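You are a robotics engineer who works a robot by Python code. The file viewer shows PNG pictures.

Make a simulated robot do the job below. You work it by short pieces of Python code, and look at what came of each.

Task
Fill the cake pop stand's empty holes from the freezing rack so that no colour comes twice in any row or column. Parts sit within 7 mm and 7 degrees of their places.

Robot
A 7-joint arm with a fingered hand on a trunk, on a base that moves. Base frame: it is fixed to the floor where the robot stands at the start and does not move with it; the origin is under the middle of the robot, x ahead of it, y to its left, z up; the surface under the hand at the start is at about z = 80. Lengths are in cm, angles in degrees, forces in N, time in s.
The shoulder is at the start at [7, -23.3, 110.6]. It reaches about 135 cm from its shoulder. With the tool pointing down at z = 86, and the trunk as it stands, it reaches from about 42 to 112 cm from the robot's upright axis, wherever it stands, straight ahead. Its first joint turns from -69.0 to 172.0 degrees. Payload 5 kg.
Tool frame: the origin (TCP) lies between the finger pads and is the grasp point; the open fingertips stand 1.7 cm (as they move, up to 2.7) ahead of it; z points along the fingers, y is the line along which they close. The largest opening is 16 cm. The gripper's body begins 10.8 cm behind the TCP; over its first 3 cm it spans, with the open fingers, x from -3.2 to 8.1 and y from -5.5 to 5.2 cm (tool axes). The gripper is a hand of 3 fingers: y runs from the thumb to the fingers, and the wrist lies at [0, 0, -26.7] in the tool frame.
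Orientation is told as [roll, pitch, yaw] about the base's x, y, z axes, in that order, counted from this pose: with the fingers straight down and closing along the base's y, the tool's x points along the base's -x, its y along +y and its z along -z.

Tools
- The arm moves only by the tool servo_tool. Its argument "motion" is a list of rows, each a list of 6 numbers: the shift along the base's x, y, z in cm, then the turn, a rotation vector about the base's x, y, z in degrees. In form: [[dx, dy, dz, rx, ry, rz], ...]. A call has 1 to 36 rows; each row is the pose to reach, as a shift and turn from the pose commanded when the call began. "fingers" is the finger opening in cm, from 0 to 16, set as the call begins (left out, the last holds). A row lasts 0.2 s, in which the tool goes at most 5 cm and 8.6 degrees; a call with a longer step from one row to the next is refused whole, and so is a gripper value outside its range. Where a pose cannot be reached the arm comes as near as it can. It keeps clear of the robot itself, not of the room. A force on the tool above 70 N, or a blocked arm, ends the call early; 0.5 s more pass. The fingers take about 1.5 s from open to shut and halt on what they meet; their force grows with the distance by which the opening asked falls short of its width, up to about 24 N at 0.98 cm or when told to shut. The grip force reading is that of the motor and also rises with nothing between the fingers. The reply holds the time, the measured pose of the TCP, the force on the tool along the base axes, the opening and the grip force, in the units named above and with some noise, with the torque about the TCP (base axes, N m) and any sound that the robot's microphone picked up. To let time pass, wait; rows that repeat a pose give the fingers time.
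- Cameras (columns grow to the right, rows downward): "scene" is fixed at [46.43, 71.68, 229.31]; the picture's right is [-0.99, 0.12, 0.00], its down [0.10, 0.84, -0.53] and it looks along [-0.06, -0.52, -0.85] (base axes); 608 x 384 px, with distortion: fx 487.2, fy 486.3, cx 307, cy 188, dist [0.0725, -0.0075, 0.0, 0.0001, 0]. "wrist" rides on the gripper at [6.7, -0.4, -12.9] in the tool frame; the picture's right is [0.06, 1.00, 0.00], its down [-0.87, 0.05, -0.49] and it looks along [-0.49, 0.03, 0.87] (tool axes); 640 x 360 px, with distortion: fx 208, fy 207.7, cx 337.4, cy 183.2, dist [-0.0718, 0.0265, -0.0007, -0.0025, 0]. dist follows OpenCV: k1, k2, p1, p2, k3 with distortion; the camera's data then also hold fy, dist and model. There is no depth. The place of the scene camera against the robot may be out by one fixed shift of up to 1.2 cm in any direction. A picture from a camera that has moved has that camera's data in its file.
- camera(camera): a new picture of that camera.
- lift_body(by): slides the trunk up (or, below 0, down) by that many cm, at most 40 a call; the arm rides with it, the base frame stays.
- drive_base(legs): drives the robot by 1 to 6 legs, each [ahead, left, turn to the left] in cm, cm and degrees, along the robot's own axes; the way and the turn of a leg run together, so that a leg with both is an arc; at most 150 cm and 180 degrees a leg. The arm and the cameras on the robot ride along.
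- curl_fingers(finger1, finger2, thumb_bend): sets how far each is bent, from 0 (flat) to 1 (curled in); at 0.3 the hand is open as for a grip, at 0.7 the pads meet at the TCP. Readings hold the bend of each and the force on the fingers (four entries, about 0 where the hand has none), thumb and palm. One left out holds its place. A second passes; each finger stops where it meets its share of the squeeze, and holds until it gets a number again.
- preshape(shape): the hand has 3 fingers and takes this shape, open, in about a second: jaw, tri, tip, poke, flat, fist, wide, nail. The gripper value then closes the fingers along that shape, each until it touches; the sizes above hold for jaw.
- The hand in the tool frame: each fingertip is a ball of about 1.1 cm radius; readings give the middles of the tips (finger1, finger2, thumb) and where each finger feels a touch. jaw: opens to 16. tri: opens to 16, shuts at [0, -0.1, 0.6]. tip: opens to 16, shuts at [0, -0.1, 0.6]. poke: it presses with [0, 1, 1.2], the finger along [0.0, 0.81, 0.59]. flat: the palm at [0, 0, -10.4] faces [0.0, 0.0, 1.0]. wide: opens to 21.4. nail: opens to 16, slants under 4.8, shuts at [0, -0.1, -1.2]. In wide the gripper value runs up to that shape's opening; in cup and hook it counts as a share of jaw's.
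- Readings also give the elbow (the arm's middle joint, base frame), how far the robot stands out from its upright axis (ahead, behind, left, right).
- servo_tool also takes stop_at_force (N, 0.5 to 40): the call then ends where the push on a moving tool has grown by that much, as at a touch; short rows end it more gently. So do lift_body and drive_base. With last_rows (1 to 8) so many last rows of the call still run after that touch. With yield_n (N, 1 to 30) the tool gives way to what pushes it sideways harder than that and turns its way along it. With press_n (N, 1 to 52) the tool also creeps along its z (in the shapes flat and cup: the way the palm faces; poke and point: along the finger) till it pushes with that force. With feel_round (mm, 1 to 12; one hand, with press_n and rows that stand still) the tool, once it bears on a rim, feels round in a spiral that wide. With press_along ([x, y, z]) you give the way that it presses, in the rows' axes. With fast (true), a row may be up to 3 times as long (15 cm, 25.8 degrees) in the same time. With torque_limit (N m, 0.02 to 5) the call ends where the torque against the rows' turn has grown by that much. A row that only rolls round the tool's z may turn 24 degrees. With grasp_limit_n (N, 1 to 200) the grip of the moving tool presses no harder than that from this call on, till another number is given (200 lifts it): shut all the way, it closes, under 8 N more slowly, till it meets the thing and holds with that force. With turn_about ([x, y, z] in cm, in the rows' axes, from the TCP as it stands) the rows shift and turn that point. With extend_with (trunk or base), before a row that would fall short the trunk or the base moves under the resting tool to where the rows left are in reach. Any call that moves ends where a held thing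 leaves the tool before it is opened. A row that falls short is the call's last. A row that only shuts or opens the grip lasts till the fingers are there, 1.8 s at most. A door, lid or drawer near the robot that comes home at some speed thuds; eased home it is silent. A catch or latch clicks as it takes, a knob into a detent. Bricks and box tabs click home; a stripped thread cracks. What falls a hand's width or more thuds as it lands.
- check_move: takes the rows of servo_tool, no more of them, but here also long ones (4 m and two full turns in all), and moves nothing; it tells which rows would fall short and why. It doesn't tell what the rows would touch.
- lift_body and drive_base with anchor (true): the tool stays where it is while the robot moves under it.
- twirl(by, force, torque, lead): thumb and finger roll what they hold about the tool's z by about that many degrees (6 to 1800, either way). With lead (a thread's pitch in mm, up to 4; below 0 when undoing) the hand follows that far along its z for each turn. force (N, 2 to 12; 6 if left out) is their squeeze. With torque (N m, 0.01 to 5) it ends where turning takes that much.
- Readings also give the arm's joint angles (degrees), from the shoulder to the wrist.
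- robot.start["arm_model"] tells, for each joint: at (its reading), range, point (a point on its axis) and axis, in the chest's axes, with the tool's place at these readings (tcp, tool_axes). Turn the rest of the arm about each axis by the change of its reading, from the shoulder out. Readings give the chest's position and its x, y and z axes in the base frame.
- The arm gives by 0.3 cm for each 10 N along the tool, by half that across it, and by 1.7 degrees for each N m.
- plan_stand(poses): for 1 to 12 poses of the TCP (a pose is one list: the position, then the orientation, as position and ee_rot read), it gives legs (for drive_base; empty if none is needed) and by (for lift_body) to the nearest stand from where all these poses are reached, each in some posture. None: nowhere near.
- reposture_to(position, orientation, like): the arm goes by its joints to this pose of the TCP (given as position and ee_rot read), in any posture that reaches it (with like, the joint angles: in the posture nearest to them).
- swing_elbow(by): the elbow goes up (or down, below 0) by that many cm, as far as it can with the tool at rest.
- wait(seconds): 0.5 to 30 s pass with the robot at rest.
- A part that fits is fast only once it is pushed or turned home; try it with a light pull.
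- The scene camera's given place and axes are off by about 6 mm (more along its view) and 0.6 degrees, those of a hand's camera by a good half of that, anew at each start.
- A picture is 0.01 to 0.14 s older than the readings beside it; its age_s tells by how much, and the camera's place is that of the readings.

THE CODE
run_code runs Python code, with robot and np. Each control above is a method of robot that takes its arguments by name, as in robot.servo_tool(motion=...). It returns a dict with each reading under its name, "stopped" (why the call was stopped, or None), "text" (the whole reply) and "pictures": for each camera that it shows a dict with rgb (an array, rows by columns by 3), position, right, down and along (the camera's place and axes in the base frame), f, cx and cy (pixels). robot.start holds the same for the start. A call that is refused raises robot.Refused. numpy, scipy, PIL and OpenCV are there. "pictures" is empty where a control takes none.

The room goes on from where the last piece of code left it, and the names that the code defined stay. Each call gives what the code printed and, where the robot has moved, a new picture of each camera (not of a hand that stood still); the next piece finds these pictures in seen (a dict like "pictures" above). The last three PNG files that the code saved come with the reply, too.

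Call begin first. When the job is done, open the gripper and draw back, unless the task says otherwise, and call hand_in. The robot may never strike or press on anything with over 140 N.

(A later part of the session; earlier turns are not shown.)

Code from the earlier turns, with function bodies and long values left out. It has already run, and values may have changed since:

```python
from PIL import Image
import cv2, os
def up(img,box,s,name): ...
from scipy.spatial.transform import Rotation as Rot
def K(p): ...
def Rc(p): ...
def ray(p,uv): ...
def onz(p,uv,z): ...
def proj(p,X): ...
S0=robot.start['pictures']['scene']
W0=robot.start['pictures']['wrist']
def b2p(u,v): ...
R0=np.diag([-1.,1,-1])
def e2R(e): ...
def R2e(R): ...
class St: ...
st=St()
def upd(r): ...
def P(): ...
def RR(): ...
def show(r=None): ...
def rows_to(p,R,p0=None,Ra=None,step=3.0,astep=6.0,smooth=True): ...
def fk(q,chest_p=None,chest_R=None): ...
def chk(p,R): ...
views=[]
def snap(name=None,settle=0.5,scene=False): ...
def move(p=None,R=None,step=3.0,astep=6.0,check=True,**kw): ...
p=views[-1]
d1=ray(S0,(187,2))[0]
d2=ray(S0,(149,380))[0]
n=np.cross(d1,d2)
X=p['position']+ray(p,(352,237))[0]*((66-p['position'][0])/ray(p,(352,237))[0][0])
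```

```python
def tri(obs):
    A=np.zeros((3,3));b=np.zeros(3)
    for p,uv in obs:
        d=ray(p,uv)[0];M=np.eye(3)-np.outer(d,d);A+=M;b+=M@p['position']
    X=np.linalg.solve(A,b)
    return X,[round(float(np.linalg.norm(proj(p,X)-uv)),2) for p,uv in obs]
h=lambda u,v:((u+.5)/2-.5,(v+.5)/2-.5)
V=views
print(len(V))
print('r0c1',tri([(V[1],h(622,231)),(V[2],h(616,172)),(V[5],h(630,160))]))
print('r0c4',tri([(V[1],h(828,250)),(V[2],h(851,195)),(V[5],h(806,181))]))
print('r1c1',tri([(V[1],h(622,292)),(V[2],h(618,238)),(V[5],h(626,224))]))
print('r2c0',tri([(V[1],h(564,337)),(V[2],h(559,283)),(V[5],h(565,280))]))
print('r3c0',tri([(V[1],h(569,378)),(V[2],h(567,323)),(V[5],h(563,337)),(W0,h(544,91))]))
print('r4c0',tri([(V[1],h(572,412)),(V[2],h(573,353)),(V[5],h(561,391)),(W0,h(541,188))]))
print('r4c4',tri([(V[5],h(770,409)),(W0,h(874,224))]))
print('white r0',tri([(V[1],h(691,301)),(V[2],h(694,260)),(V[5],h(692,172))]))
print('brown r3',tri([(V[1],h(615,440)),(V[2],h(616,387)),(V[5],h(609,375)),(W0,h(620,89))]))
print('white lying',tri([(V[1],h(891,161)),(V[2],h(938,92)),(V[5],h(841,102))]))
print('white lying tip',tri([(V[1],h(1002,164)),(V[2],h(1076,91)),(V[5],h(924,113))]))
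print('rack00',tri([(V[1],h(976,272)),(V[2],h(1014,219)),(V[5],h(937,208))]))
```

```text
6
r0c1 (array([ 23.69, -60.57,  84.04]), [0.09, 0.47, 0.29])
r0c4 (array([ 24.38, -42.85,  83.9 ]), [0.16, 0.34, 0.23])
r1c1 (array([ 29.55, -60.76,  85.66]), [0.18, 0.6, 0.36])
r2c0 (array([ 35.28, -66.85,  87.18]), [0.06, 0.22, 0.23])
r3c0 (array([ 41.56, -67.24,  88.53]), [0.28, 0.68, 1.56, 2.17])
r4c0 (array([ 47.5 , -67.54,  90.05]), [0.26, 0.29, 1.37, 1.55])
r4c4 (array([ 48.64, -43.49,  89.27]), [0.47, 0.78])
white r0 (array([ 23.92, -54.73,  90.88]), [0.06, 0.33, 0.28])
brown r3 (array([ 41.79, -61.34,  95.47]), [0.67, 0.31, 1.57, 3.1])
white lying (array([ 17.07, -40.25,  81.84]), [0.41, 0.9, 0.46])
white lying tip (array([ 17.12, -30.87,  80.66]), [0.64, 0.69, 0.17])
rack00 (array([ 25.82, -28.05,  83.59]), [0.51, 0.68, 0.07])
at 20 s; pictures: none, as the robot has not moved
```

```python
def Rz(a): return Rot.from_euler('z',a,degrees=True).as_matrix()
def Ry(a): return Rot.from_euler('y',a,degrees=True).as_matrix()
def Rx(a): return Rot.from_euler('x',a,degrees=True).as_matrix()
def tool(yaw,tilt=0): return Rz(yaw)@Ry(-tilt)@R0   # tilt>0: fingers lean toward the yaw direction, camera below
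poses=[([28,-55,105],0,0),([33,-60,105],45,0),([35,-62,105],90,0),([40,-58,105],135,0),([42,-55,105],170,0),([35,-55,106],90,20),([30,-52,105],0,-15),([33,-50,105],-45,0),([35,-48,105],-90,0),([36,-50,106],-90,20),([32,-55,106],0,20)]
for pp,y,t in poses:
    try:
        move(pp,tool(y,t),astep=7);snap();show()
    except RuntimeError as e: print(pp,y,t,str(e)[:400])
def sheet(ps,name,cols=3):
    ims=[p['rgb'] if isinstance(p,dict) else p for p in ps]
    while len(ims)%cols: ims.append(np.zeros_like(ims[0]))
    Image.fromarray(np.vstack([np.hstack(ims[i:i+cols]) for i in range(0,len(ims),cols)])).save(name)
sheet(views[6:],'a.png')
```

```text
t 22.2 pos [27.72, -55.22, 104.64] rot [-0.3, 0.0, 0.1] F [0.7, -0.7, 0.1] open 16.0 ff 0.0 q [-13.0, 135.2, 12.1, 108.4, -68.2, 38.6, 36.0] elbow [-15.39, -62.28, 149.12] base [-35.03, 0.3, -0.7]
t 24.6 pos [33.19, -59.73, 105.32] rot [0.3, -0.2, 44.8] F [0.6, 0.5, 0.0] open 16.0 ff 0.1 q [-19.0, 137.4, 11.5, 97.3, -68.0, 41.7, -16.2] elbow [-11.07, -60.63, 148.89] base [-35.03, 0.3, -0.6]
t 26.9 pos [35.09, -62.2, 104.98] rot [-0.1, -0.2, 90.0] F [-0.2, -0.6, -0.1] open 16.0 ff 0.0 q [-21.2, 137.6, 11.2, 93.4, -68.1, 42.2, -64.3] elbow [-9.6, -60.73, 148.09] base [-35.03, 0.3, -0.7]
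t 29.3 pos [40.03, -58.04, 104.87] rot [-0.1, 0.2, 135.1] F [0.3, -0.5, 0.3] open 16.0 ff 0.2 q [-27.3, 140.4, 17.0, 89.8, -67.7, 42.8, -106.6] elbow [-4.78, -58.2, 147.95] base [-35.03, 0.3, -0.6]
t 31.3 pos [42.04, -54.9, 105.26] rot [-0.2, -0.2, 169.9] F [0.2, 0.1, 0.1] open 16.0 ff 0.2 q [-30.0, 141.9, 20.7, 88.2, -69.1, 43.5, -140.0] elbow [-2.42, -57.01, 147.59] base [-35.03, 0.3, -0.6]
t 34.6 pos [34.85, -55.01, 105.94] rot [0.3, -19.8, 90.1] F [-0.1, 0.9, 0.2] open 16.0 ff 0.0 q [-23.0, 129.2, 20.4, 91.9, -69.9, 53.3, -63.3] elbow [-10.71, -66.05, 142.71] base [-35.03, 0.3, -0.7]
t 38.3 pos [30.08, -52.05, 104.95] rot [0.0, 14.9, 0.1] F [0.5, 0.4, 0.2] open 16.0 ff 0.1 q [-25.9, 144.8, 15.7, 97.4, -77.4, 52.0, 26.8] elbow [-4.39, -55.0, 150.74] base [-35.03, 0.3, -0.6]
t 40.7 pos [33.07, -49.95, 105.1] rot [-0.2, 0.3, -45.3] F [-0.5, -0.7, 0.0] open 16.0 ff 0.0 q [-23.3, 134.9, 26.0, 103.9, -74.1, 37.6, 83.6] elbow [-8.92, -61.98, 147.14] base [-35.03, 0.3, -0.7]
t 43.1 pos [34.94, -48.06, 104.93] rot [0.1, 0.0, -89.5] F [0.4, 0.2, 0.0] open 16.0 ff 0.1 q [-25.9, 135.7, 29.0, 102.9, -73.8, 37.2, 129.7] elbow [-7.08, -61.22, 146.49] base [-35.03, 0.3, -0.6]
t 44.7 pos [36.04, -49.9, 106.01] rot [-0.1, -19.9, -90.1] F [-0.8, 0.0, 0.2] open 16.0 ff 0.1 q [-27.4, 146.4, 26.3, 104.2, -78.2, 28.1, 132.2] elbow [-3.1, -53.12, 151.43] base [-35.03, 0.3, -0.6]
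t 49.0 pos [31.87, -55.24, 105.9] rot [0.3, -20.2, -0.1] F [0.2, 0.2, 0.8] open 16.0 ff 0.1 q [-5.3, 124.2, 14.2, 114.9, -62.7, 21.2, 41.8] elbow [-21.83, -69.54, 142.35] base [-35.03, 0.3, -0.7]
at 49 s; pictures: scene, wrist, a.png
```

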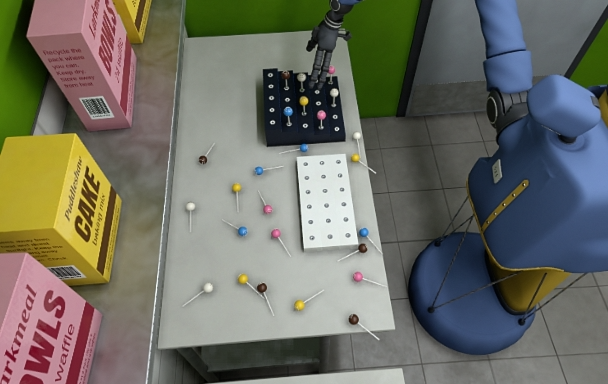

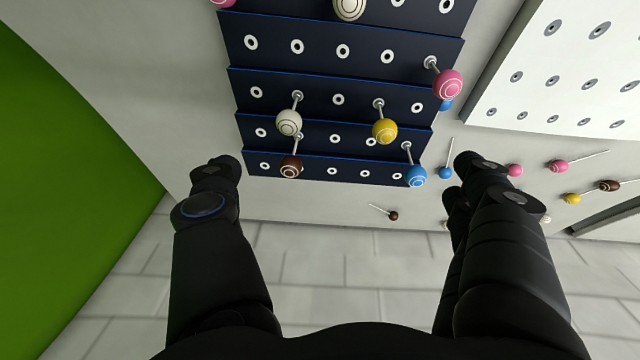

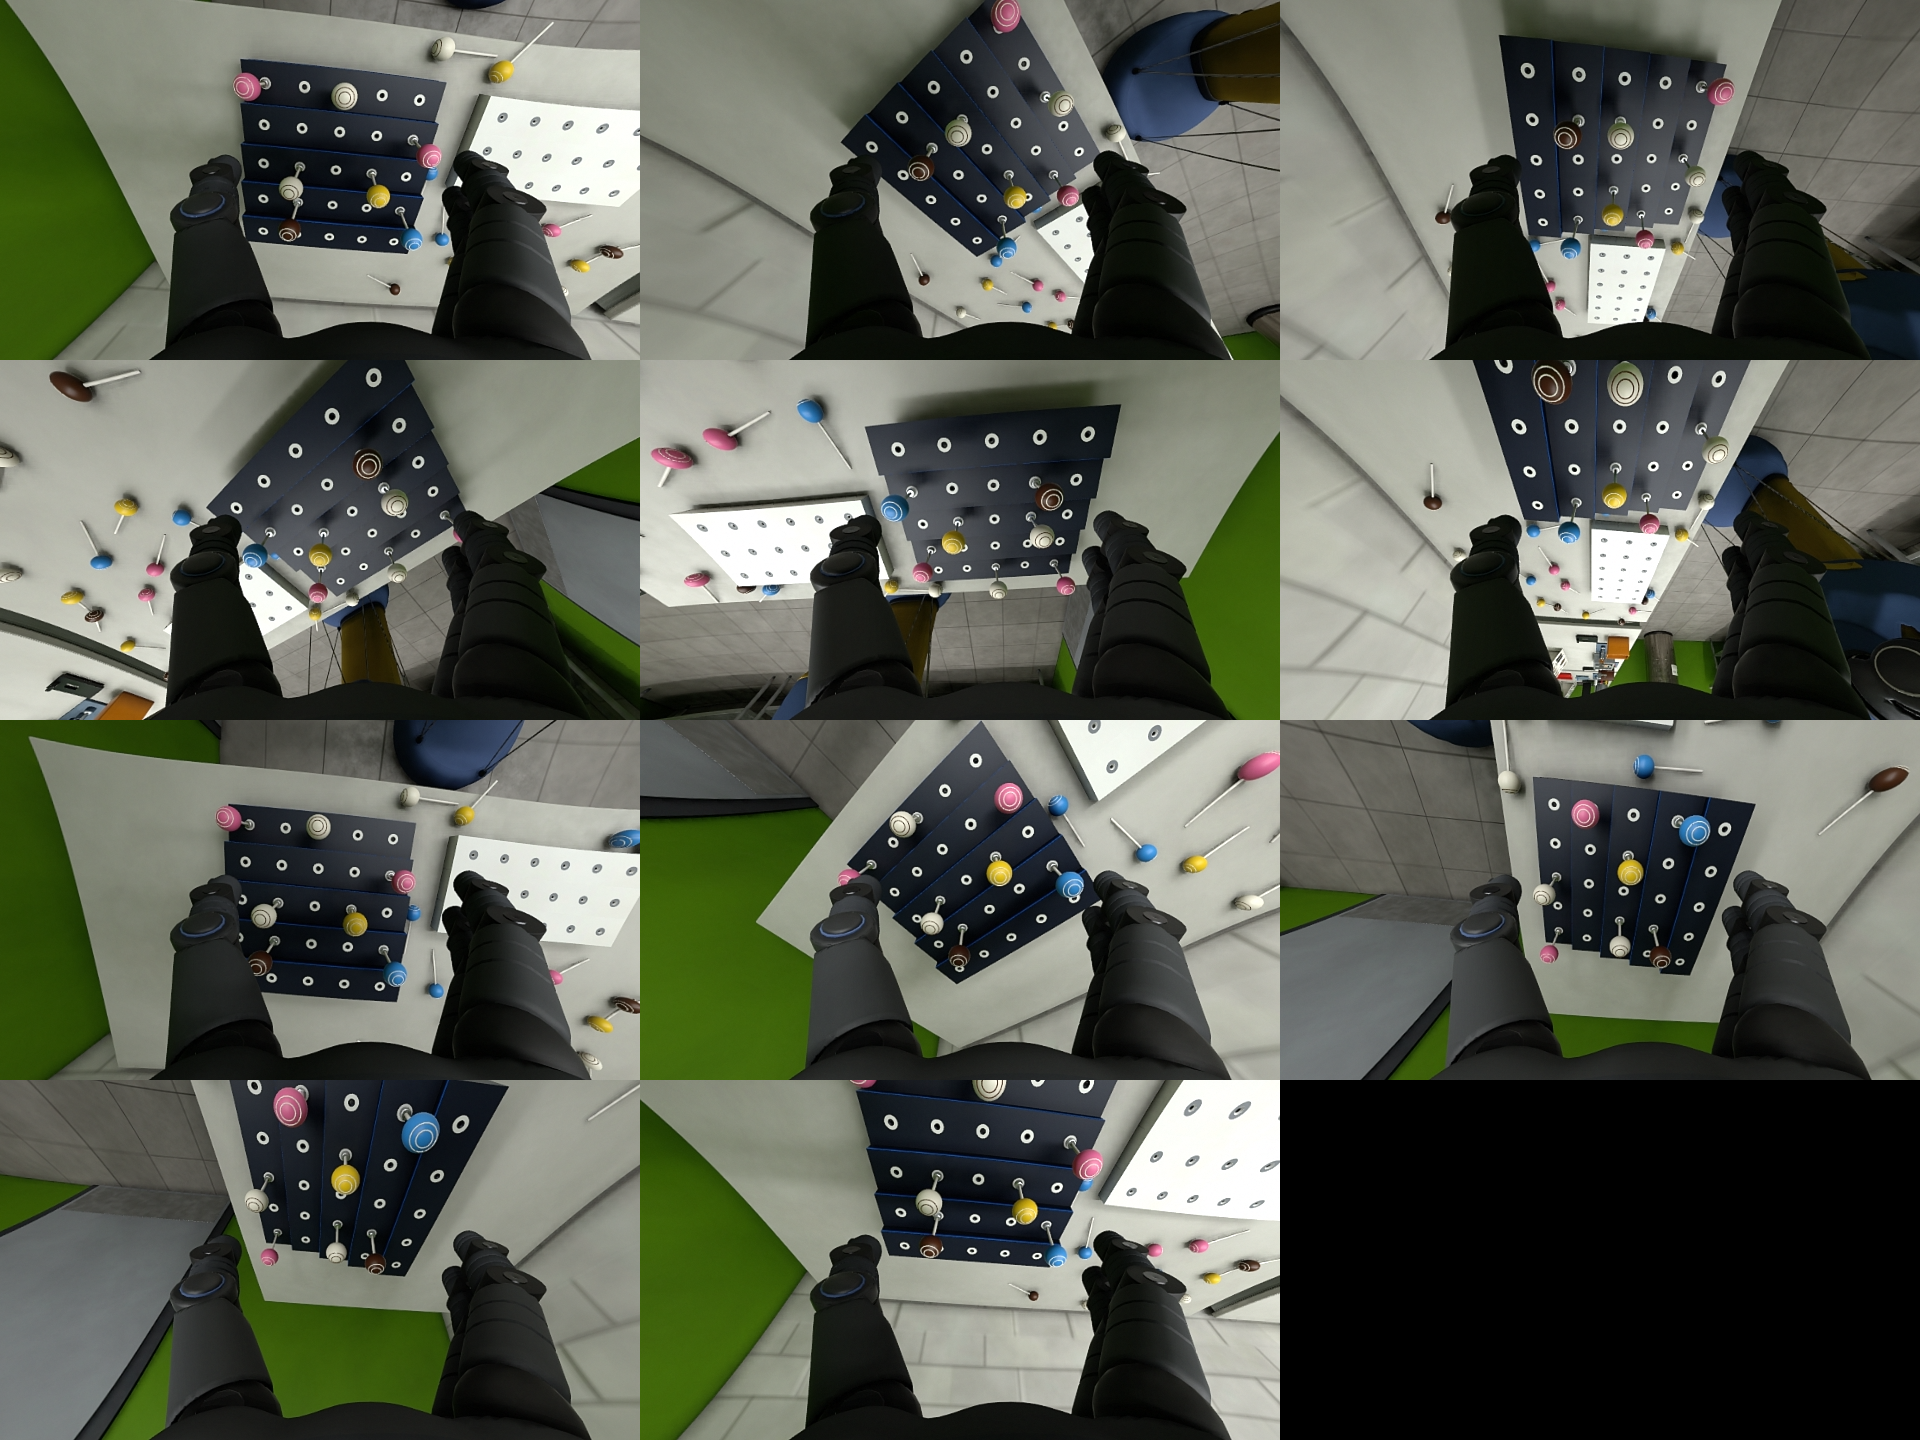

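```python
from scipy.optimize import least_squares
from scipy import ndimage as ndi
given={(0,0):'pink',(0,2):'white',(1,4):'pink',(2,1):'white',(2,3):'yellow',(3,1):'brown',(3,4):'blue'}
def hole(sp,r,c):
    x,y,z,yaw,px,py,hz=sp
    return np.array([x,y,z])+Rz(yaw)@np.array([(r-2)*px,(c-2)*py,(r-2)*hz])
sp0=np.array([35.9,-55.1,87.0,-2.2,6,6,1.5])
def lin(g): return g
def find_ring(p,X,tol=7,dbg=False):
    # warp the hole's surroundings to the plane and match a ring
    uv=proj(p,X)
    if (X-p['position'])@p['along']<3 or not(8<uv[0]<632 and 8<uv[1]<352): return None
    g=cv2.cvtColor(p['rgb'],cv2.COLOR_RGB2GRAY).astype(np.float32)
    s=0.05;N=45;a=np.arange(-N,N+1)*s
    XX,YY=np.meshgrid(a,a)
    U=proj(p,np.c_[XX.ravel()+X[0],YY.ravel()+X[1],np.full(XX.size,X[2])]).astype(np.float32)
    W=cv2.remap(g,U[:,0].reshape(XX.shape),U[:,1].reshape(XX.shape),cv2.INTER_CUBIC,borderMode=cv2.BORDER_REPLICATE)
    b=np.arange(-25,26)*s;rr=np.hypot(*np.meshgrid(b,b))
    T=cv2.GaussianBlur(((rr<0.9)&(rr>0.35)).astype(np.float32),(0,0),1.6)
    M=cv2.matchTemplate(W,T,cv2.TM_CCOEFF_NORMED)
    iy,ix=np.unravel_index(M.argmax(),M.shape)
    if not(0<ix<M.shape[1]-1 and 0<iy<M.shape[0]-1): return None
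    dx=0.5*(M[iy,ix-1]-M[iy,ix+1])/(M[iy,ix-1]-2*M[iy,ix]+M[iy,ix+1]);dy=0.5*(M[iy-1,ix]-M[iy+1,ix])/(M[iy-1,ix]-2*M[iy,ix]+M[iy+1,ix])
    Y=X+np.array([(ix+dx-20)*s,(iy+dy-20)*s,0])
    if dbg: return W
    return proj(p,Y),float(M.max()),Y
obs=[]
for i,p in enumerate(views):
    for r in range(5):
        for c in range(5):
            if (r,c) in given: continue
            f=find_ring(p,hole(sp0,r,c))
            if f and f[1]>0.9: obs.append((i,r,c,f[0],f[1]))
print(len(obs),np.bincount([o[0] for o in obs]))
def corr(p,he):
    q=dict(p);R=Rc(p);R2=R@Rot.from_rotvec(he[3:6],degrees=True).as_matrix()
    q['position']=p['position']+R@he[:3];q['right'],q['down'],q['along']=R2.T
    if len(he)>6: q['f']=p['f']*(1+he[6]);q['fy']=p['fy']*(1+he[6]);q['cx']=p['cx']+he[7];q['cy']=p['cy']+he[8]
    return q
def res(x):
    out=[]
    for i in set(o[0] for o in obs):
        oo=[o for o in obs if o[0]==i]
        out.append((proj(corr(views[i],x[7:]),[hole(x[:7],o[1],o[2]) for o in oo]).reshape(-1,2)-np.array([o[3] for o in oo])).ravel())
    return np.concatenate(out)
for n in [6,9]:
    s=least_squares(res,np.r_[sp0,np.zeros(n)],loss='soft_l1',f_scale=0.3);print(s.x.round(3).tolist(),np.sqrt(np.mean(s.fun**2)))
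    if n==6: sol6=s
k=0
for i in sorted(set(o[0] for o in obs)):
    n=sum(o[0]==i for o in obs);e=sol6.fun[k:k+2*n].reshape(-1,2);k+=2*n;print(i,n,e.mean(0),e.std(0))
W=find_ring(views[9],hole(sol6.x[:7],4,2),dbg=True);Image.fromarray(W.clip(0,255).astype(np.uint8)).resize((728,728),Image.BICUBIC).save('a.png')
```

```text
161 [16 12 10 12  0 18 16 17  7  0  0  6 15 16  2  0 14]
[35.714, -56.001, 87.063, -2.327, 5.952, 5.969, 1.615, -0.667, -0.347, -0.555, -0.467, -0.307, 0.181] 0.3478908309973435
[35.717, -55.996, 87.081, -2.354, 5.948, 5.965, 1.617, -0.707, -0.306, -0.856, -0.679, -0.524, 0.184, 0.008, -1.061, 0.969] 0.3381925553237113
0 16 [0.24 0.11] [0.14 0.21]
1 12 [-0.01 -0.36] [0.17 0.18]
2 10 [ 0.23 -0.07] [0.07 0.11]
3 12 [0.21 0.2 ] [0.05 0.1 ]
5 18 [-0.23  0.06] [0.08 0.08]
6 16 [-0.54 -0.09] [0.16 0.14]
7 17 [0.55 0.4 ] [0.21 0.24]
8 7 [ 0.16 -0.67] [0.06 0.13]
11 6 [-0.09  0.23] [0.09 0.09]
12 15 [-0.36  0.04] [0.12 0.12]
13 16 [ 0.32 -0.14] [0.26 0.33]
14 2 [ 0.32 -0.94] [0.05 0.  ]
16 14 [-0.39 -0.15] [0.18 0.09]
at 49 s; pictures: a.png
```

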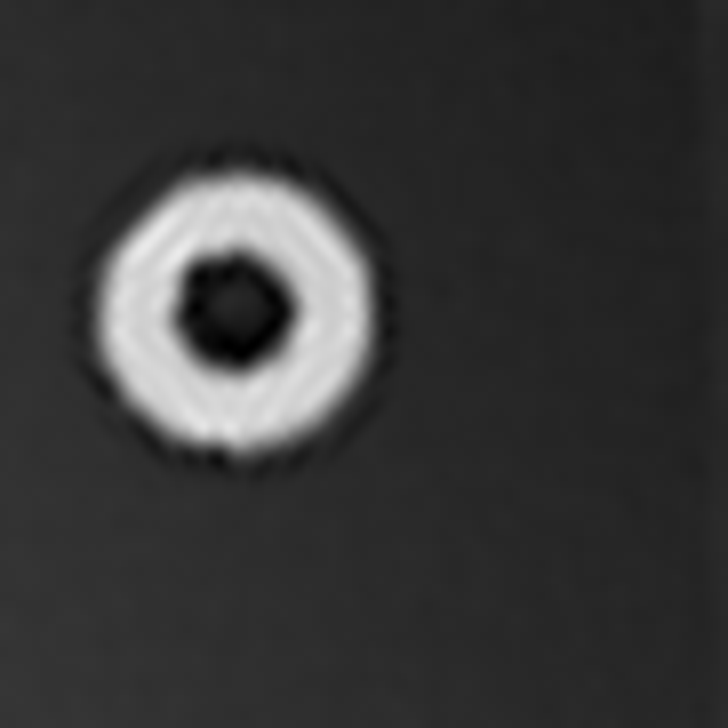

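```python
x=sol6.x.copy()
for it in range(2):
    obs=[]
    for i,p in enumerate(views):
        q=corr(p,x[7:])
        for r in range(5):
            for c in range(5):
                if (r,c) in given: continue
                f=find_ring(q,hole(x[:7],r,c))
                if f and f[1]>0.9: obs.append((i,r,c,f[0],f[1]))
    s=least_squares(res,x,loss='soft_l1',f_scale=0.3);x=s.x;print(len(obs),s.x.round(3).tolist(),np.sqrt(np.mean(s.fun**2)))
k=0
for i in sorted(set(o[0] for o in obs)):
    n=sum(o[0]==i for o in obs);e=s.fun[k:k+2*n].reshape(-1,2);k+=2*n;print(i,n,e.mean(0),e.std(0))
s9=least_squares(res,np.r_[x,0,0,0],loss='soft_l1',f_scale=0.3);print(s9.x.round(3).tolist(),np.sqrt(np.mean(s9.fun**2)))
# camera in tool frame as reported
for p in views[::3]:
    print(p['R'].T@(p['position']-p['tcp']),Rot.from_matrix(p['R'].T@Rc(p)).as_rotvec(degrees=True))
```

```text
237 [35.678, -56.016, 87.0, -2.37, 5.97, 5.966, 1.599, -0.536, -0.386, -0.574, -0.412, -0.483, 0.148] 0.3619024566751486
238 [35.677, -56.016, 87.002, -2.369, 5.969, 5.966, 1.6, -0.536, -0.382, -0.573, -0.406, -0.483, 0.148] 0.36216622975081264
0 16 [0.29 0.19] [0.18 0.19]
1 12 [-0.03 -0.32] [0.19 0.18]
2 10 [ 0.16 -0.03] [0.06 0.11]
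3 12 [0.14 0.27] [0.08 0.11]
5 18 [-0.22  0.18] [0.07 0.07]
6 16 [-0.71 -0.05] [0.1  0.11]
7 17 [0.57 0.51] [0.17 0.18]
8 17 [ 0.23 -0.2 ] [0.15 0.11]
9 17 [ 0.25 -0.22] [0.24 0.26]
10 16 [ 0.07 -0.03] [0.16 0.11]
11 12 [-0.    0.63] [0.06 0.17]
12 15 [-0.56  0.12] [0.09 0.12]
13 16 [-0.03  0.05] [0.14 0.31]
14 16 [-0.12 -0.43] [0.1  0.21]
15 14 [ 0.16 -0.55] [0.25 0.13]
16 14 [-0.61 -0.07] [0.14 0.07]
[35.685, -56.015, 87.027, -2.368, 5.966, 5.961, 1.601, -0.545, -0.346, -0.912, -0.633, -0.516, 0.14, 0.009, -0.208, 0.971] 0.3575531481495248
[  6.87  -0.41 -12.98] [-23.44 -22.19  84.3 ]
[  6.72  -0.48 -12.95] [-23.54 -22.12  84.4 ]
[  6.66  -0.43 -12.99] [-23.68 -22.12  84.39]
[  6.63  -0.61 -13.1 ] [-23.6  -22.05  84.22]
[  6.83  -0.41 -12.96] [-23.64 -22.03  84.42]
[  6.72  -0.46 -12.93] [-23.75 -22.26  84.4 ]
at 49 s; pictures: none, as the robot has not moved
```

```python
ct=np.mean([p['R'].T@(p['position']-p['tcp']) for p in views],0)
cR=Rot.from_matrix([p['R'].T@Rc(p) for p in views]).mean().as_matrix()
def fromtcp(p):
    q=dict(p);q['position']=p['tcp']+p['R']@ct;q['right'],q['down'],q['along']=(p['R']@cR).T;return q
v_orig=views
views=[fromtcp(p) for p in v_orig]
s2=least_squares(res,x,loss='soft_l1',f_scale=0.3);print(s2.x.round(3).tolist(),np.sqrt(np.mean(s2.fun**2)))
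k=0
for i in sorted(set(o[0] for o in obs)):
    n=sum(o[0]==i for o in obs);e=s2.fun[k:k+2*n].reshape(-1,2);k+=2*n;p=v_orig[i];print(i,n,e.mean(0),e.std(0),p['R'].T@(p['position']-p['tcp'])-ct,p['age_s'])
views=v_orig
L=[]
for i in range(5):
    r=upd(robot.wait(seconds=0.5));p=robot.camera(camera='wrist')['pictures']['wrist']
    q=corr(p,x[7:]);e=np.mean([find_ring(q,hole(x[:7],*rc))[2]-hole(x[:7],*rc) for rc in [(1,1),(1,2),(2,2),(1,3)]],0)
    print(r['position'],r['ee_rot'],p['position'],e)
```

```text
[35.68, -56.033, 86.734, -2.391, 6.012, 6.008, 1.61, -0.542, -0.269, -0.579, -0.05, -0.48, 0.15] 0.3832084970859542
0 16 [ 0.09 -0.28] [0.05 0.09] [ 0.15  0.04 -0.05] 0.047
1 12 [0.16 0.08] [0.1  0.11] [-0.09 -0.02 -0.18] 0.055
2 10 [0.27 0.11] [0.12 0.05] [-0.18 -0.06  0.12] 0.053
3 12 [-0.1 -0.1] [0.07 0.16] [ 0.   -0.02 -0.02] 0.051
5 18 [-0.24  0.62] [0.14 0.1 ] [0.06 0.02 0.13] 0.033
6 16 [-0.36  0.47] [0.04 0.05] [-0.06  0.03 -0.06] 0.041
7 17 [-0.84 -0.37] [0.05 0.05] [ 0.03 -0.23  0.14] 0.048
8 17 [0.56 0.51] [0.13 0.1 ] [-0.17  0.07 -0.05] 0.036
9 17 [-0.52  0.32] [0.28 0.14] [-0.09 -0.16 -0.17] 0.05
10 16 [0.17 0.03] [0.06 0.08] [-0.03 -0.03  0.01] 0.031
11 12 [ 0.26 -0.39] [0.12 0.14] [ 0.13  0.09 -0.06] 0.027
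12 15 [ 0.12 -0.33] [0.1  0.08] [ 0.12  0.04 -0.03] 0.023
13 16 [-0.15 -0.28] [0.19 0.19] [0.02 0.04 0.27] 0.037
14 16 [ 0.19 -0.63] [0.16 0.17] [0.09 0.07 0.05] 0.051
15 14 [ 0.25 -0.01] [0.1  0.16] [ 0.   -0.01  0.  ] 0.032
16 14 [-0.15  0.27] [0.08 0.08] [-0.05  0.08 -0.03] 0.044
[31.88, -55.24, 105.9] [0.3, -20.2, -0.1] [ 21.14 -55.66 115.76] [0.   0.09 0.  ]
[31.88, -55.24, 105.9] [0.3, -20.2, -0.1] [ 21.14 -55.66 115.76] [0.   0.09 0.  ]
[31.87, -55.19, 105.92] [0.3, -20.2, -0.1] [ 21.14 -55.66 115.76] [0.   0.09 0.  ]
[31.88, -55.19, 105.92] [0.3, -20.2, -0.1] [ 21.14 -55.66 115.76] [0.   0.09 0.  ]
[31.88, -55.19, 105.92] [0.3, -20.2, -0.1] [ 21.14 -55.66 115.76] [0.   0.09 0.  ]
at 52 s; pictures: scene, wrist
```

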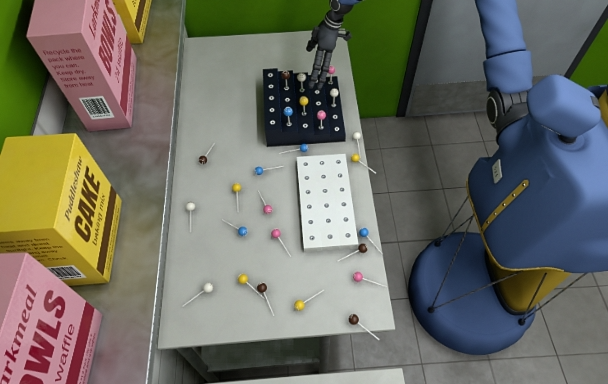

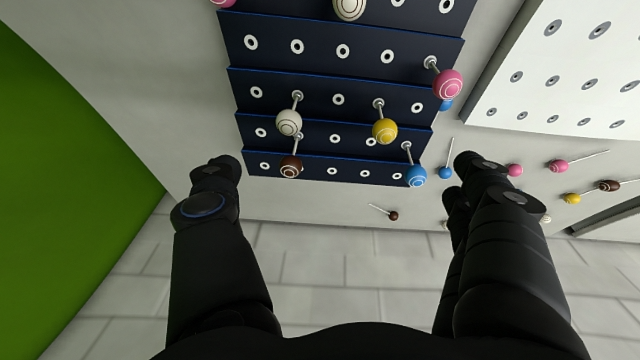

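```python
def avgpose(p):
    a=fromtcp(p);q=dict(p);q['position']=(a['position']+p['position'])/2
    q['right'],q['down'],q['along']=Rot.from_matrix([Rc(a),Rc(p)]).mean().as_matrix().T
    return q
views=[avgpose(p) for p in v_orig]
f=lambda y:res(np.r_[y[:4],6,6,1.6,y[4:]])
s3=least_squares(f,np.r_[x[:4],x[7:]],loss='soft_l1',f_scale=0.3);print(s3.x.round(3).tolist(),np.sqrt(np.mean(s3.fun**2)))
views=v_orig
SP=np.r_[s3.x[:4],6,6,1.6];HE=s3.x[4:]
def cam(p): return corr(avgpose(p),HE)
CT=ct+cR@HE[:3];CR=cR@Rot.from_rotvec(HE[3:],degrees=True).as_matrix();print(CT,CR)
move([30,-45,115],tool(0,0))
move([35,-5,118],tool(90,0),astep=7)
show()
def fingers(o,n=1,**kw): return upd(robot.servo_tool(motion=[[0]*6]*n,fingers=o,**kw))
ims=[];ims2=[]
for shp in ['jaw','tri','tip','nail']:
    upd(robot.preshape(shape=shp))
    for o in [8,5,3.3,2]:
        r=fingers(o,3);print(shp,o,r['opening'],r['bend'],r['fingertips'])
        if o in(5,3.3):
            ims.append(robot.camera(camera='wrist')['pictures']['wrist']['rgb'])
            S=robot.camera(camera='scene')['pictures']['scene'];u,v=proj(S0,P()+[0,0,6]).astype(int)
            ims2.append(cv2.resize(S['rgb'][v-45:v+45,u-45:u+45],None,fx=5,fy=5,interpolation=cv2.INTER_CUBIC))
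sheet(ims,'a.png',2);sheet(ims2,'b.png',4)
```

```text
[35.678, -56.03, 86.835, -2.393, -0.55, -0.308, -0.597, -0.185, -0.477, 0.164] 0.2507021558788612
[  7.24  -1.04 -13.3 ] [[ 0.06 -0.87 -0.49]
 [ 1.    0.05  0.02]
 [ 0.01 -0.49  0.87]]
Traceback (most recent call last):
  File "code14", line 14, in <module>
    move([35,-5,118],tool(90,0),astep=7)
    ~~~~^^^^^^^^^^^^^^^^^^^^^^^^^^^^^^^^
  File "code7", line 10, in move
    raise RuntimeError('unreachable: '+c['text'])
RuntimeError: unreachable: would fall short: row 9, 10, 11, 12, 13, 14 (row 9: joint 2, 5 at its end (1 is at the shoulder); short by 2.0 cm and 4.0 degrees; another posture of the arm reaches the last pose; with extend_with the robot looks for a place from which the rows are in reach)
fingertips at the last pose, as now bent (base frame): [[26.3, -6.6, 117.4], [26.3, -3.6, 117.4], [44.5, -5.1, 117.5]]
at 53 s; pictures: scene, wrist
```

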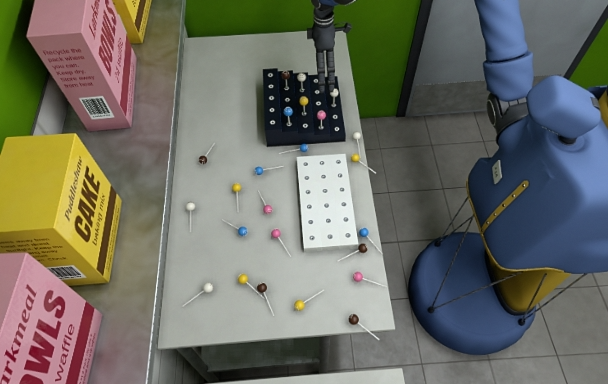

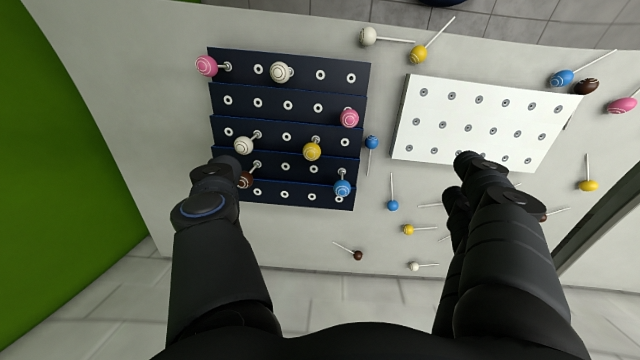

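```python
move([22,-50,106],tool(90,0),astep=7)
move([15,-45,104],tool(90,40),astep=7);p=snap();show()
Image.fromarray(p['rgb'][::-1,::-1]).resize((1280,720),Image.LANCZOS).save('a.png')
```

```text
t 58.3 pos [15.15, -45.05, 103.86] rot [0.6, -40.0, 89.8] F [-0.4, 0.1, -0.5] open 16.0 ff 0.1 q [16.0, 105.2, 1.0, 119.4, -70.2, 54.9, -46.4] elbow [-28.67, -77.55, 125.73] base [-35.03, 0.3, -0.7]
at 58 s; pictures: scene, wrist, a.png
```

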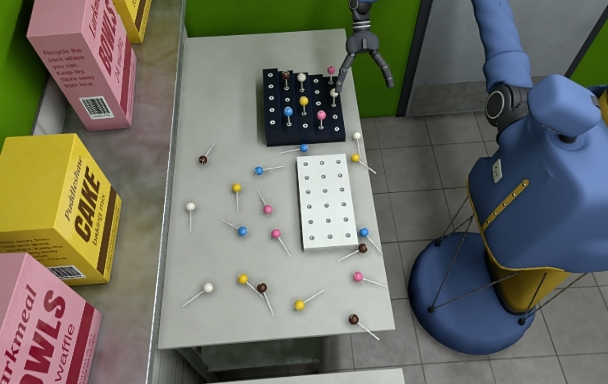

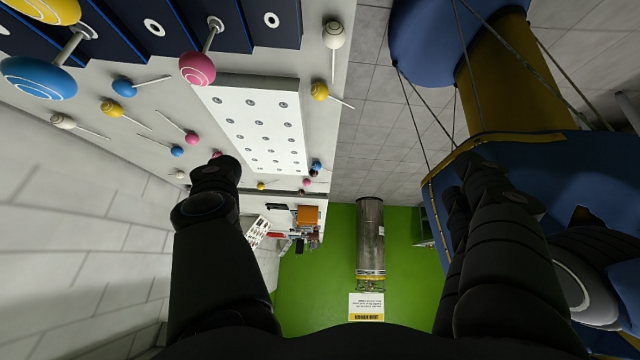

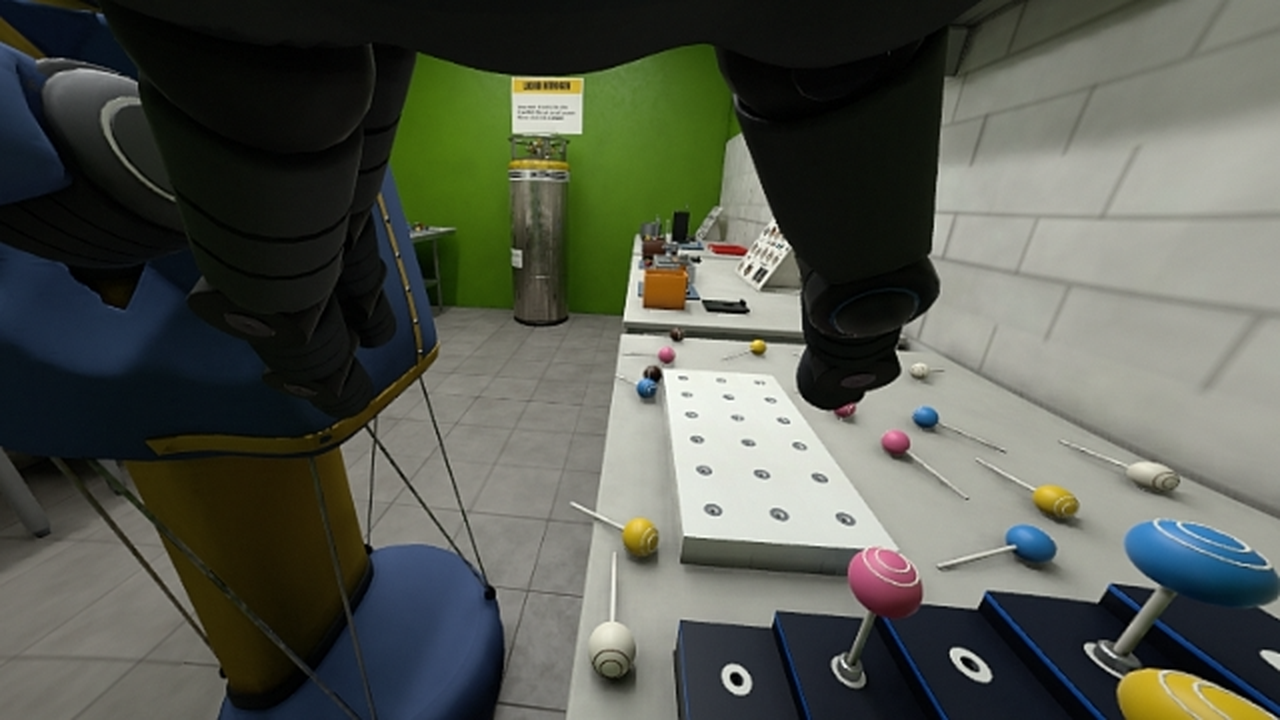

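```python
p=cam(views[-1])
for uv in [(40,533),(540,325),(440,312)]:
    u,v=h(*uv);print(onz(p,(639-u,359-v),0))
move([30,-50,110],tool(90,0),astep=7)
r=upd(robot.drive_base(legs=[[0,50,0]]));show()
snap()
def fingers(o,n=1,**kw): return upd(robot.servo_tool(motion=[[0]*6]*n,fingers=o,**kw))
move(P()+[0,0,4],tool(90,-20))
ims=[];ims2=[]
for shp in ['jaw','tri','tip','nail']:
    upd(robot.preshape(shape=shp))
    for o in [8,5,3.3,2]:
        r=fingers(o,3);print(shp,o,r['opening'],r['bend'],r['fingertips'])
        if o in(5,3.3):
            ims.append(robot.camera(camera='wrist')['pictures']['wrist']['rgb'])
            S=robot.camera(camera='scene')['pictures']['scene'];u,v=proj(S0,P()+[0,0,6]).astype(int)
            ims2.append(cv2.resize(S['rgb'][v-45:v+45,u-45:u+45],None,fx=5,fy=5,interpolation=cv2.INTER_CUBIC))
sheet(ims,'a.png',2);sheet(ims2,'b.png',4)
```

```text
[-173.86   37.82    0.  ]
[-52.72 298.84   0.  ]
[-158.87  329.15    0.  ]
t 63.0 pos [30.71, -1.28, 109.96] rot [-0.2, -0.2, 90.4] F [0.1, -0.1, -0.2] open 16.0 ff 0.1 q [-14.1, 140.5, 16.0, 105.8, -67.8, 44.4, -51.3] elbow [-13.2, -9.37, 152.35] base [-34.25, 48.85, -0.1]
jaw 8 7.93 [0.5, 0.5, 0.5] [[1.49, 5.06, 0.57], [-1.51, 5.01, 0.57], [0.01, -5.21, 0.51]]
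jaw 5 4.93 [0.58, 0.58, 0.58] [[1.52, 3.44, 0.59], [-1.48, 3.45, 0.58], [-0.02, -3.68, 0.58]]
jaw 3.3 3.2 [0.62, 0.62, 0.62] [[1.52, 2.73, 0.64], [-1.44, 2.63, 0.61], [0.01, -2.75, 0.52]]
jaw 2 2.03 [0.65, 0.65, 0.65] [[1.54, 2.1, 0.55], [-1.47, 2.17, 0.62], [-0.05, -2.21, 0.5]]
tri 8 7.97 [0.5, 0.5, 0.49] [[1.6, 4.96, 0.6], [-1.47, 5.05, 0.56], [-0.05, -5.23, 0.51]]
tri 5 5.03 [0.57, 0.58, 0.57] [[1.43, 3.61, 0.68], [-1.51, 3.59, 0.57], [0.02, -3.69, 0.35]]
tri 3.3 3.21 [0.62, 0.62, 0.62] [[1.49, 2.74, 0.68], [-1.53, 2.68, 0.72], [0.0, -2.89, 0.47]]
tri 2 1.9 [0.66, 0.66, 0.65] [[1.54, 1.92, 0.64], [-1.57, 1.89, 0.6], [0.02, -1.98, 0.42]]
tip 8 8.01 [0.5, 0.5, 0.5] [[1.47, 4.99, 0.6], [-1.51, 5.0, 0.61], [0.01, -5.24, 0.55]]
tip 5 4.96 [0.58, 0.58, 0.58] [[1.61, 3.5, 0.63], [-1.44, 3.51, 0.57], [0.07, -3.53, 0.54]]
tip 3.3 3.25 [0.62, 0.62, 0.62] [[1.51, 2.71, 0.61], [-1.49, 2.67, 0.61], [0.02, -2.8, 0.46]]
tip 2 1.96 [0.65, 0.65, 0.65] [[1.52, 2.05, 0.67], [-1.51, 2.08, 0.71], [-0.07, -2.19, 0.5]]
nail 8 7.72 [0.51, 0.51, 0.5] [[1.54, 4.87, 0.6], [-1.51, 4.9, 0.73], [0.09, -5.1, 0.47]]
nail 5 4.99 [0.61, 0.61, 0.46] [[1.47, 3.45, -0.96], [-1.55, 3.53, -1.0], [-0.05, -3.68, -1.28]]
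nail 3.3 3.37 [0.66, 0.66, 0.52] [[1.47, 2.8, -1.21], [-1.54, 2.68, -1.21], [-0.01, -2.97, -1.22]]
nail 2 2.05 [0.7, 0.7, 0.55] [[1.54, 2.06, -1.15], [-1.54, 2.07, -1.03], [0.07, -2.18, -1.37]]
at 96 s; pictures: scene, wrist, a.png, b.png
```

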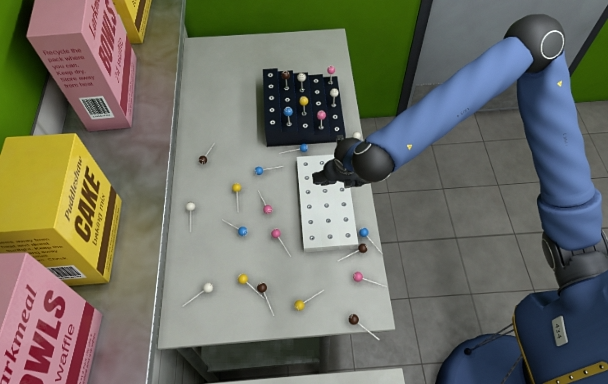

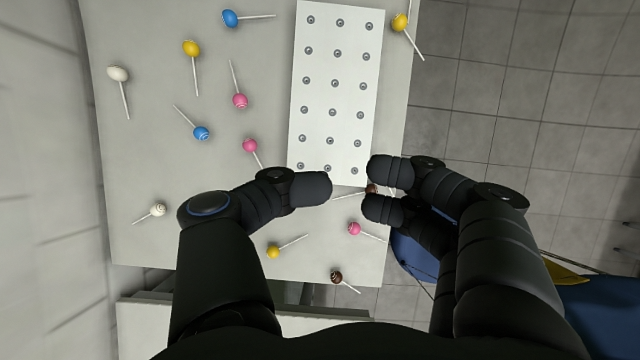

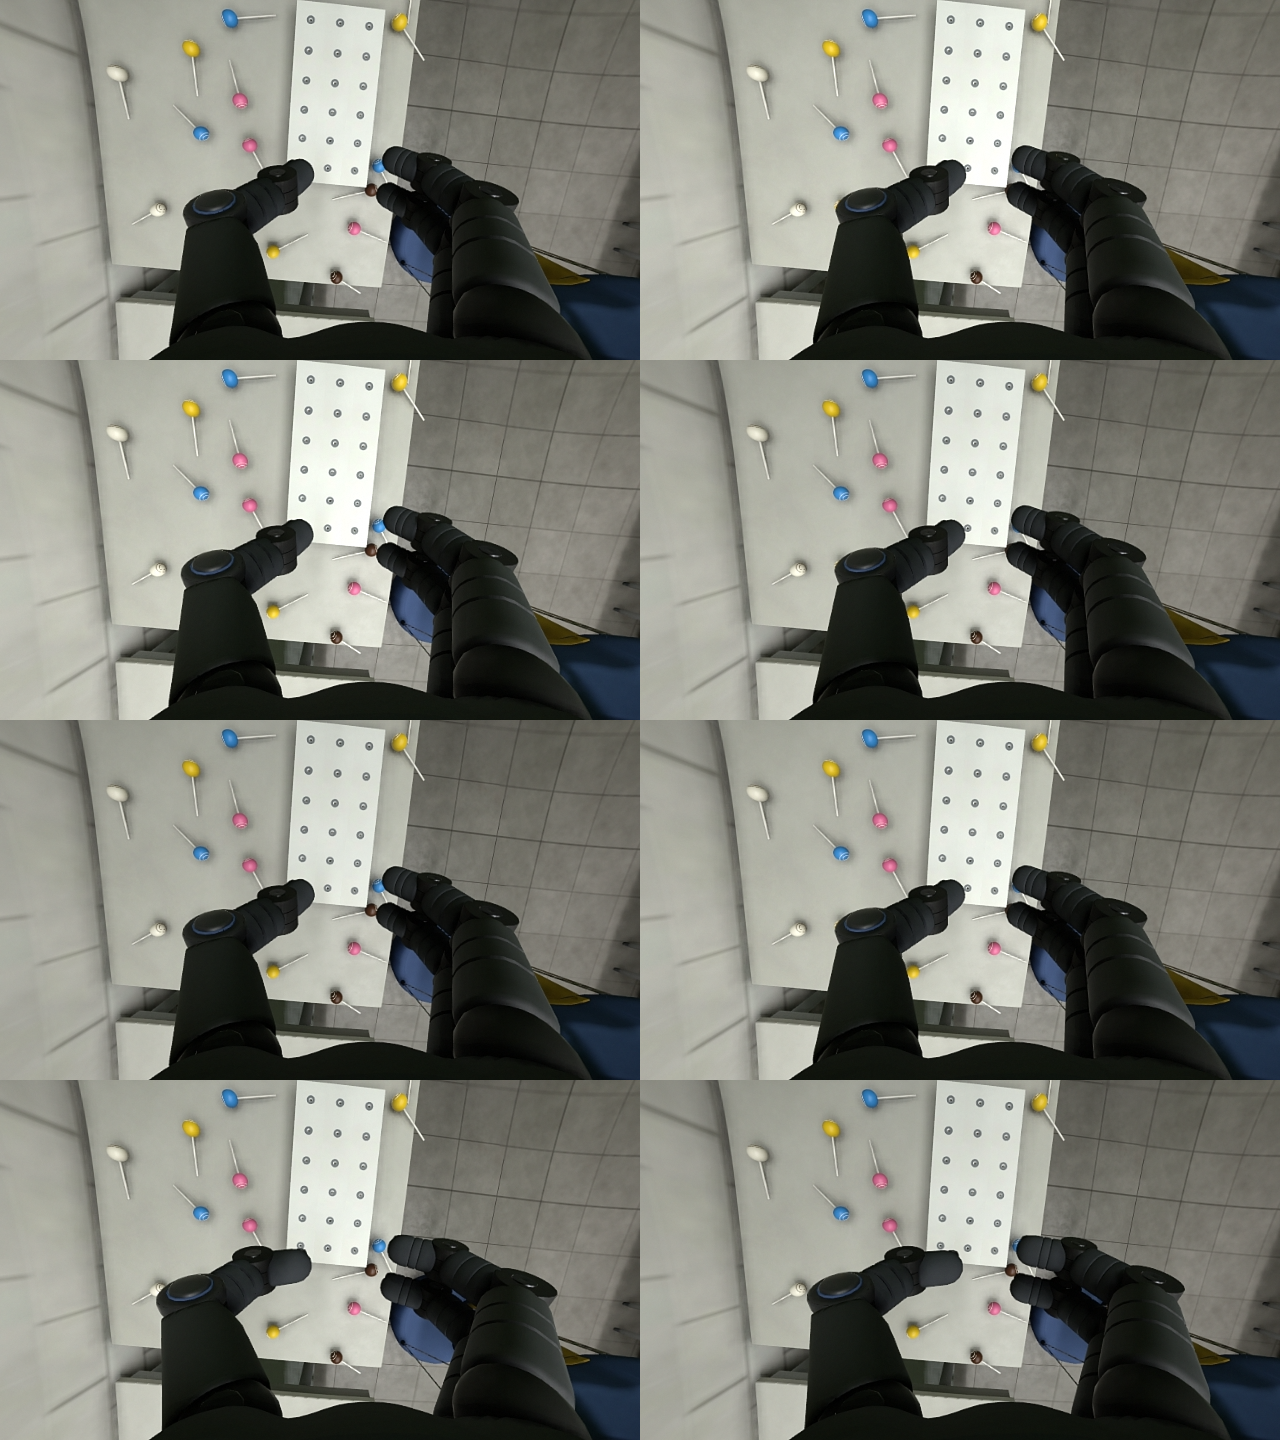

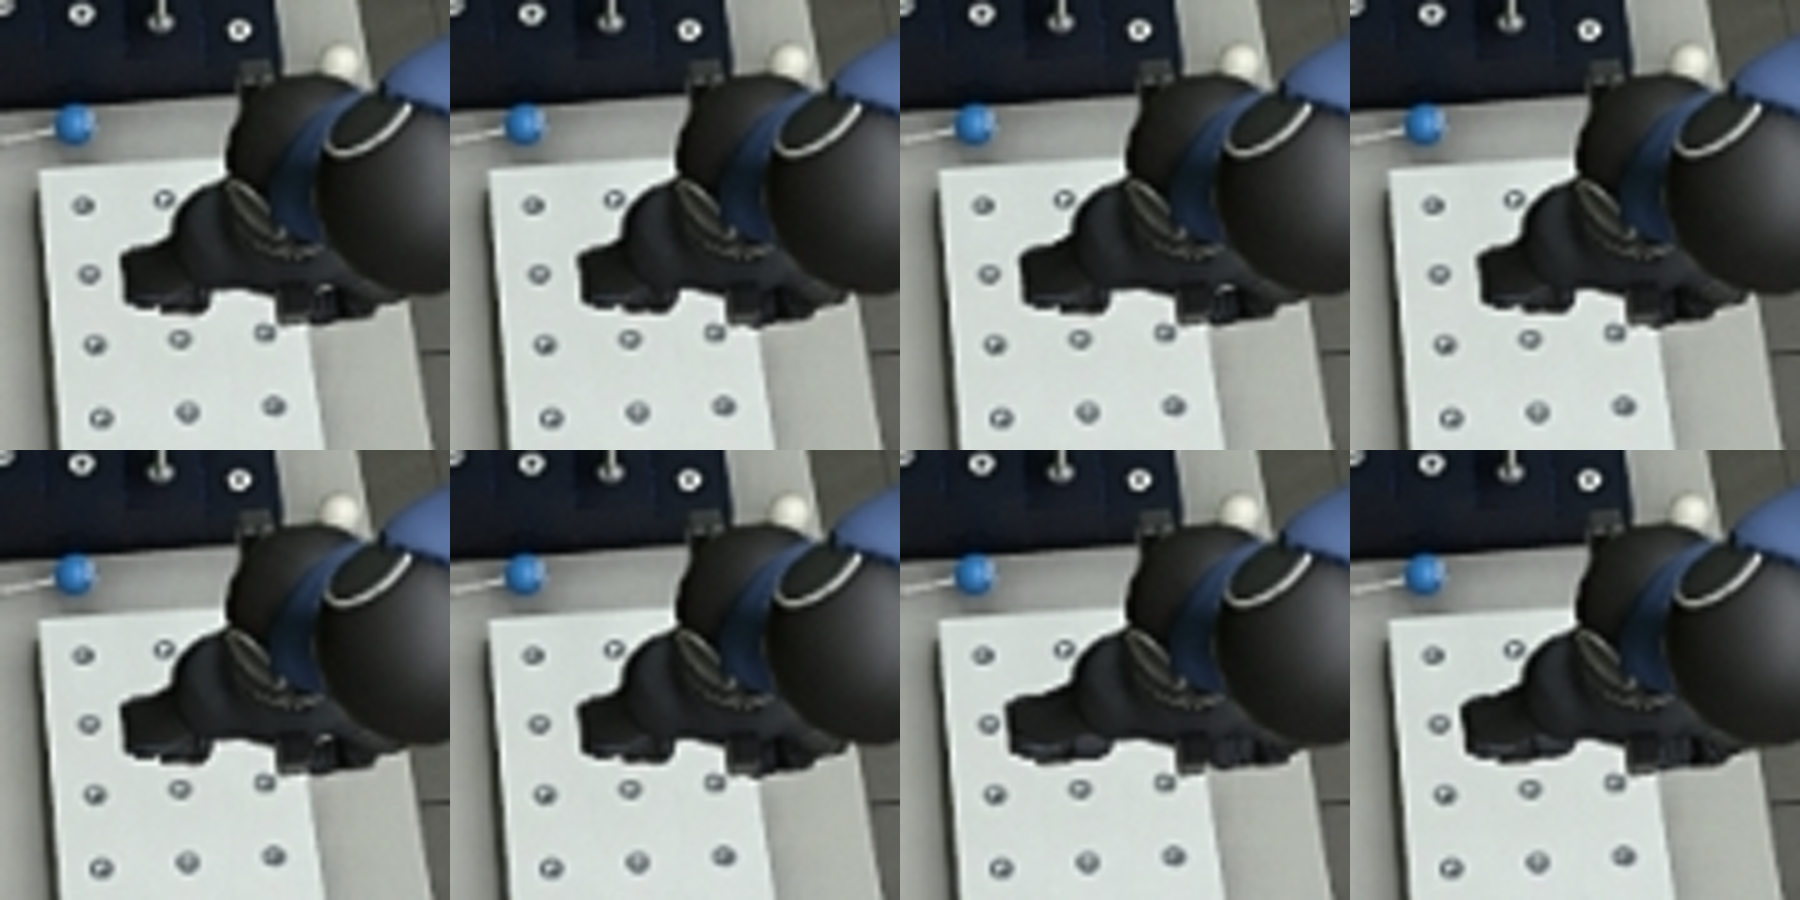

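```python
TC=dict(W0);TC['position']=CT;TC['right'],TC['down'],TC['along']=CR.T   # camera in the tool frame
im=cv2.resize(ims[1][120:360,140:600],None,fx=3,fy=3,interpolation=cv2.INTER_CUBIC)
im=(255*(im/255.)**0.5).astype(np.uint8)
def circ(p,X,r,n=60):
    X=np.array(X,float);d=X-p['position'];D=np.linalg.norm(d);d/=D;a=np.cross(d,[0.3,1,0.2]);a/=np.linalg.norm(a);b=np.cross(d,a)
    t=np.linspace(0,2*np.pi,n,endpoint=False);c=X-d*r*r/D;rr=r*np.sqrt(1-r*r/D/D)
    return proj(p,c+rr*(np.outer(np.cos(t),a)+np.outer(np.sin(t),b)))
for X in [[1.5,2.68,0.62],[-1.5,2.68,0.62],[0,-2.78,0.5]]:
    cv2.polylines(im,[np.round(((circ(TC,X,1.1)-[140,120])+.5)*3-.5).astype(np.int32)],True,(255,0,0),1)
Image.fromarray(im).save('a.png')
upd(robot.preshape(shape='jaw'));fingers(3.3,3)
move(P()+[0,-10,0],tool(90,35),astep=7);p=snap(scene=True);show()
u,v=proj(S0,P()+[0,-4,6]).astype(int);up(p['scene']['rgb'],(u-50,v-55,u+50,v+45),9,'b.png')
```

```text
t 102.5 pos [30.71, -11.05, 114.05] rot [0.0, -35.0, 90.1] F [0.6, -0.5, 0.3] open 3.28 ff 0.0 q [-14.6, 131.6, 5.5, 84.3, -69.2, 75.3, -74.4] elbow [-14.43, -16.39, 145.87] base [-34.2, 48.94, -0.5]
at 102 s; pictures: scene, wrist, a.png, b.png
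```

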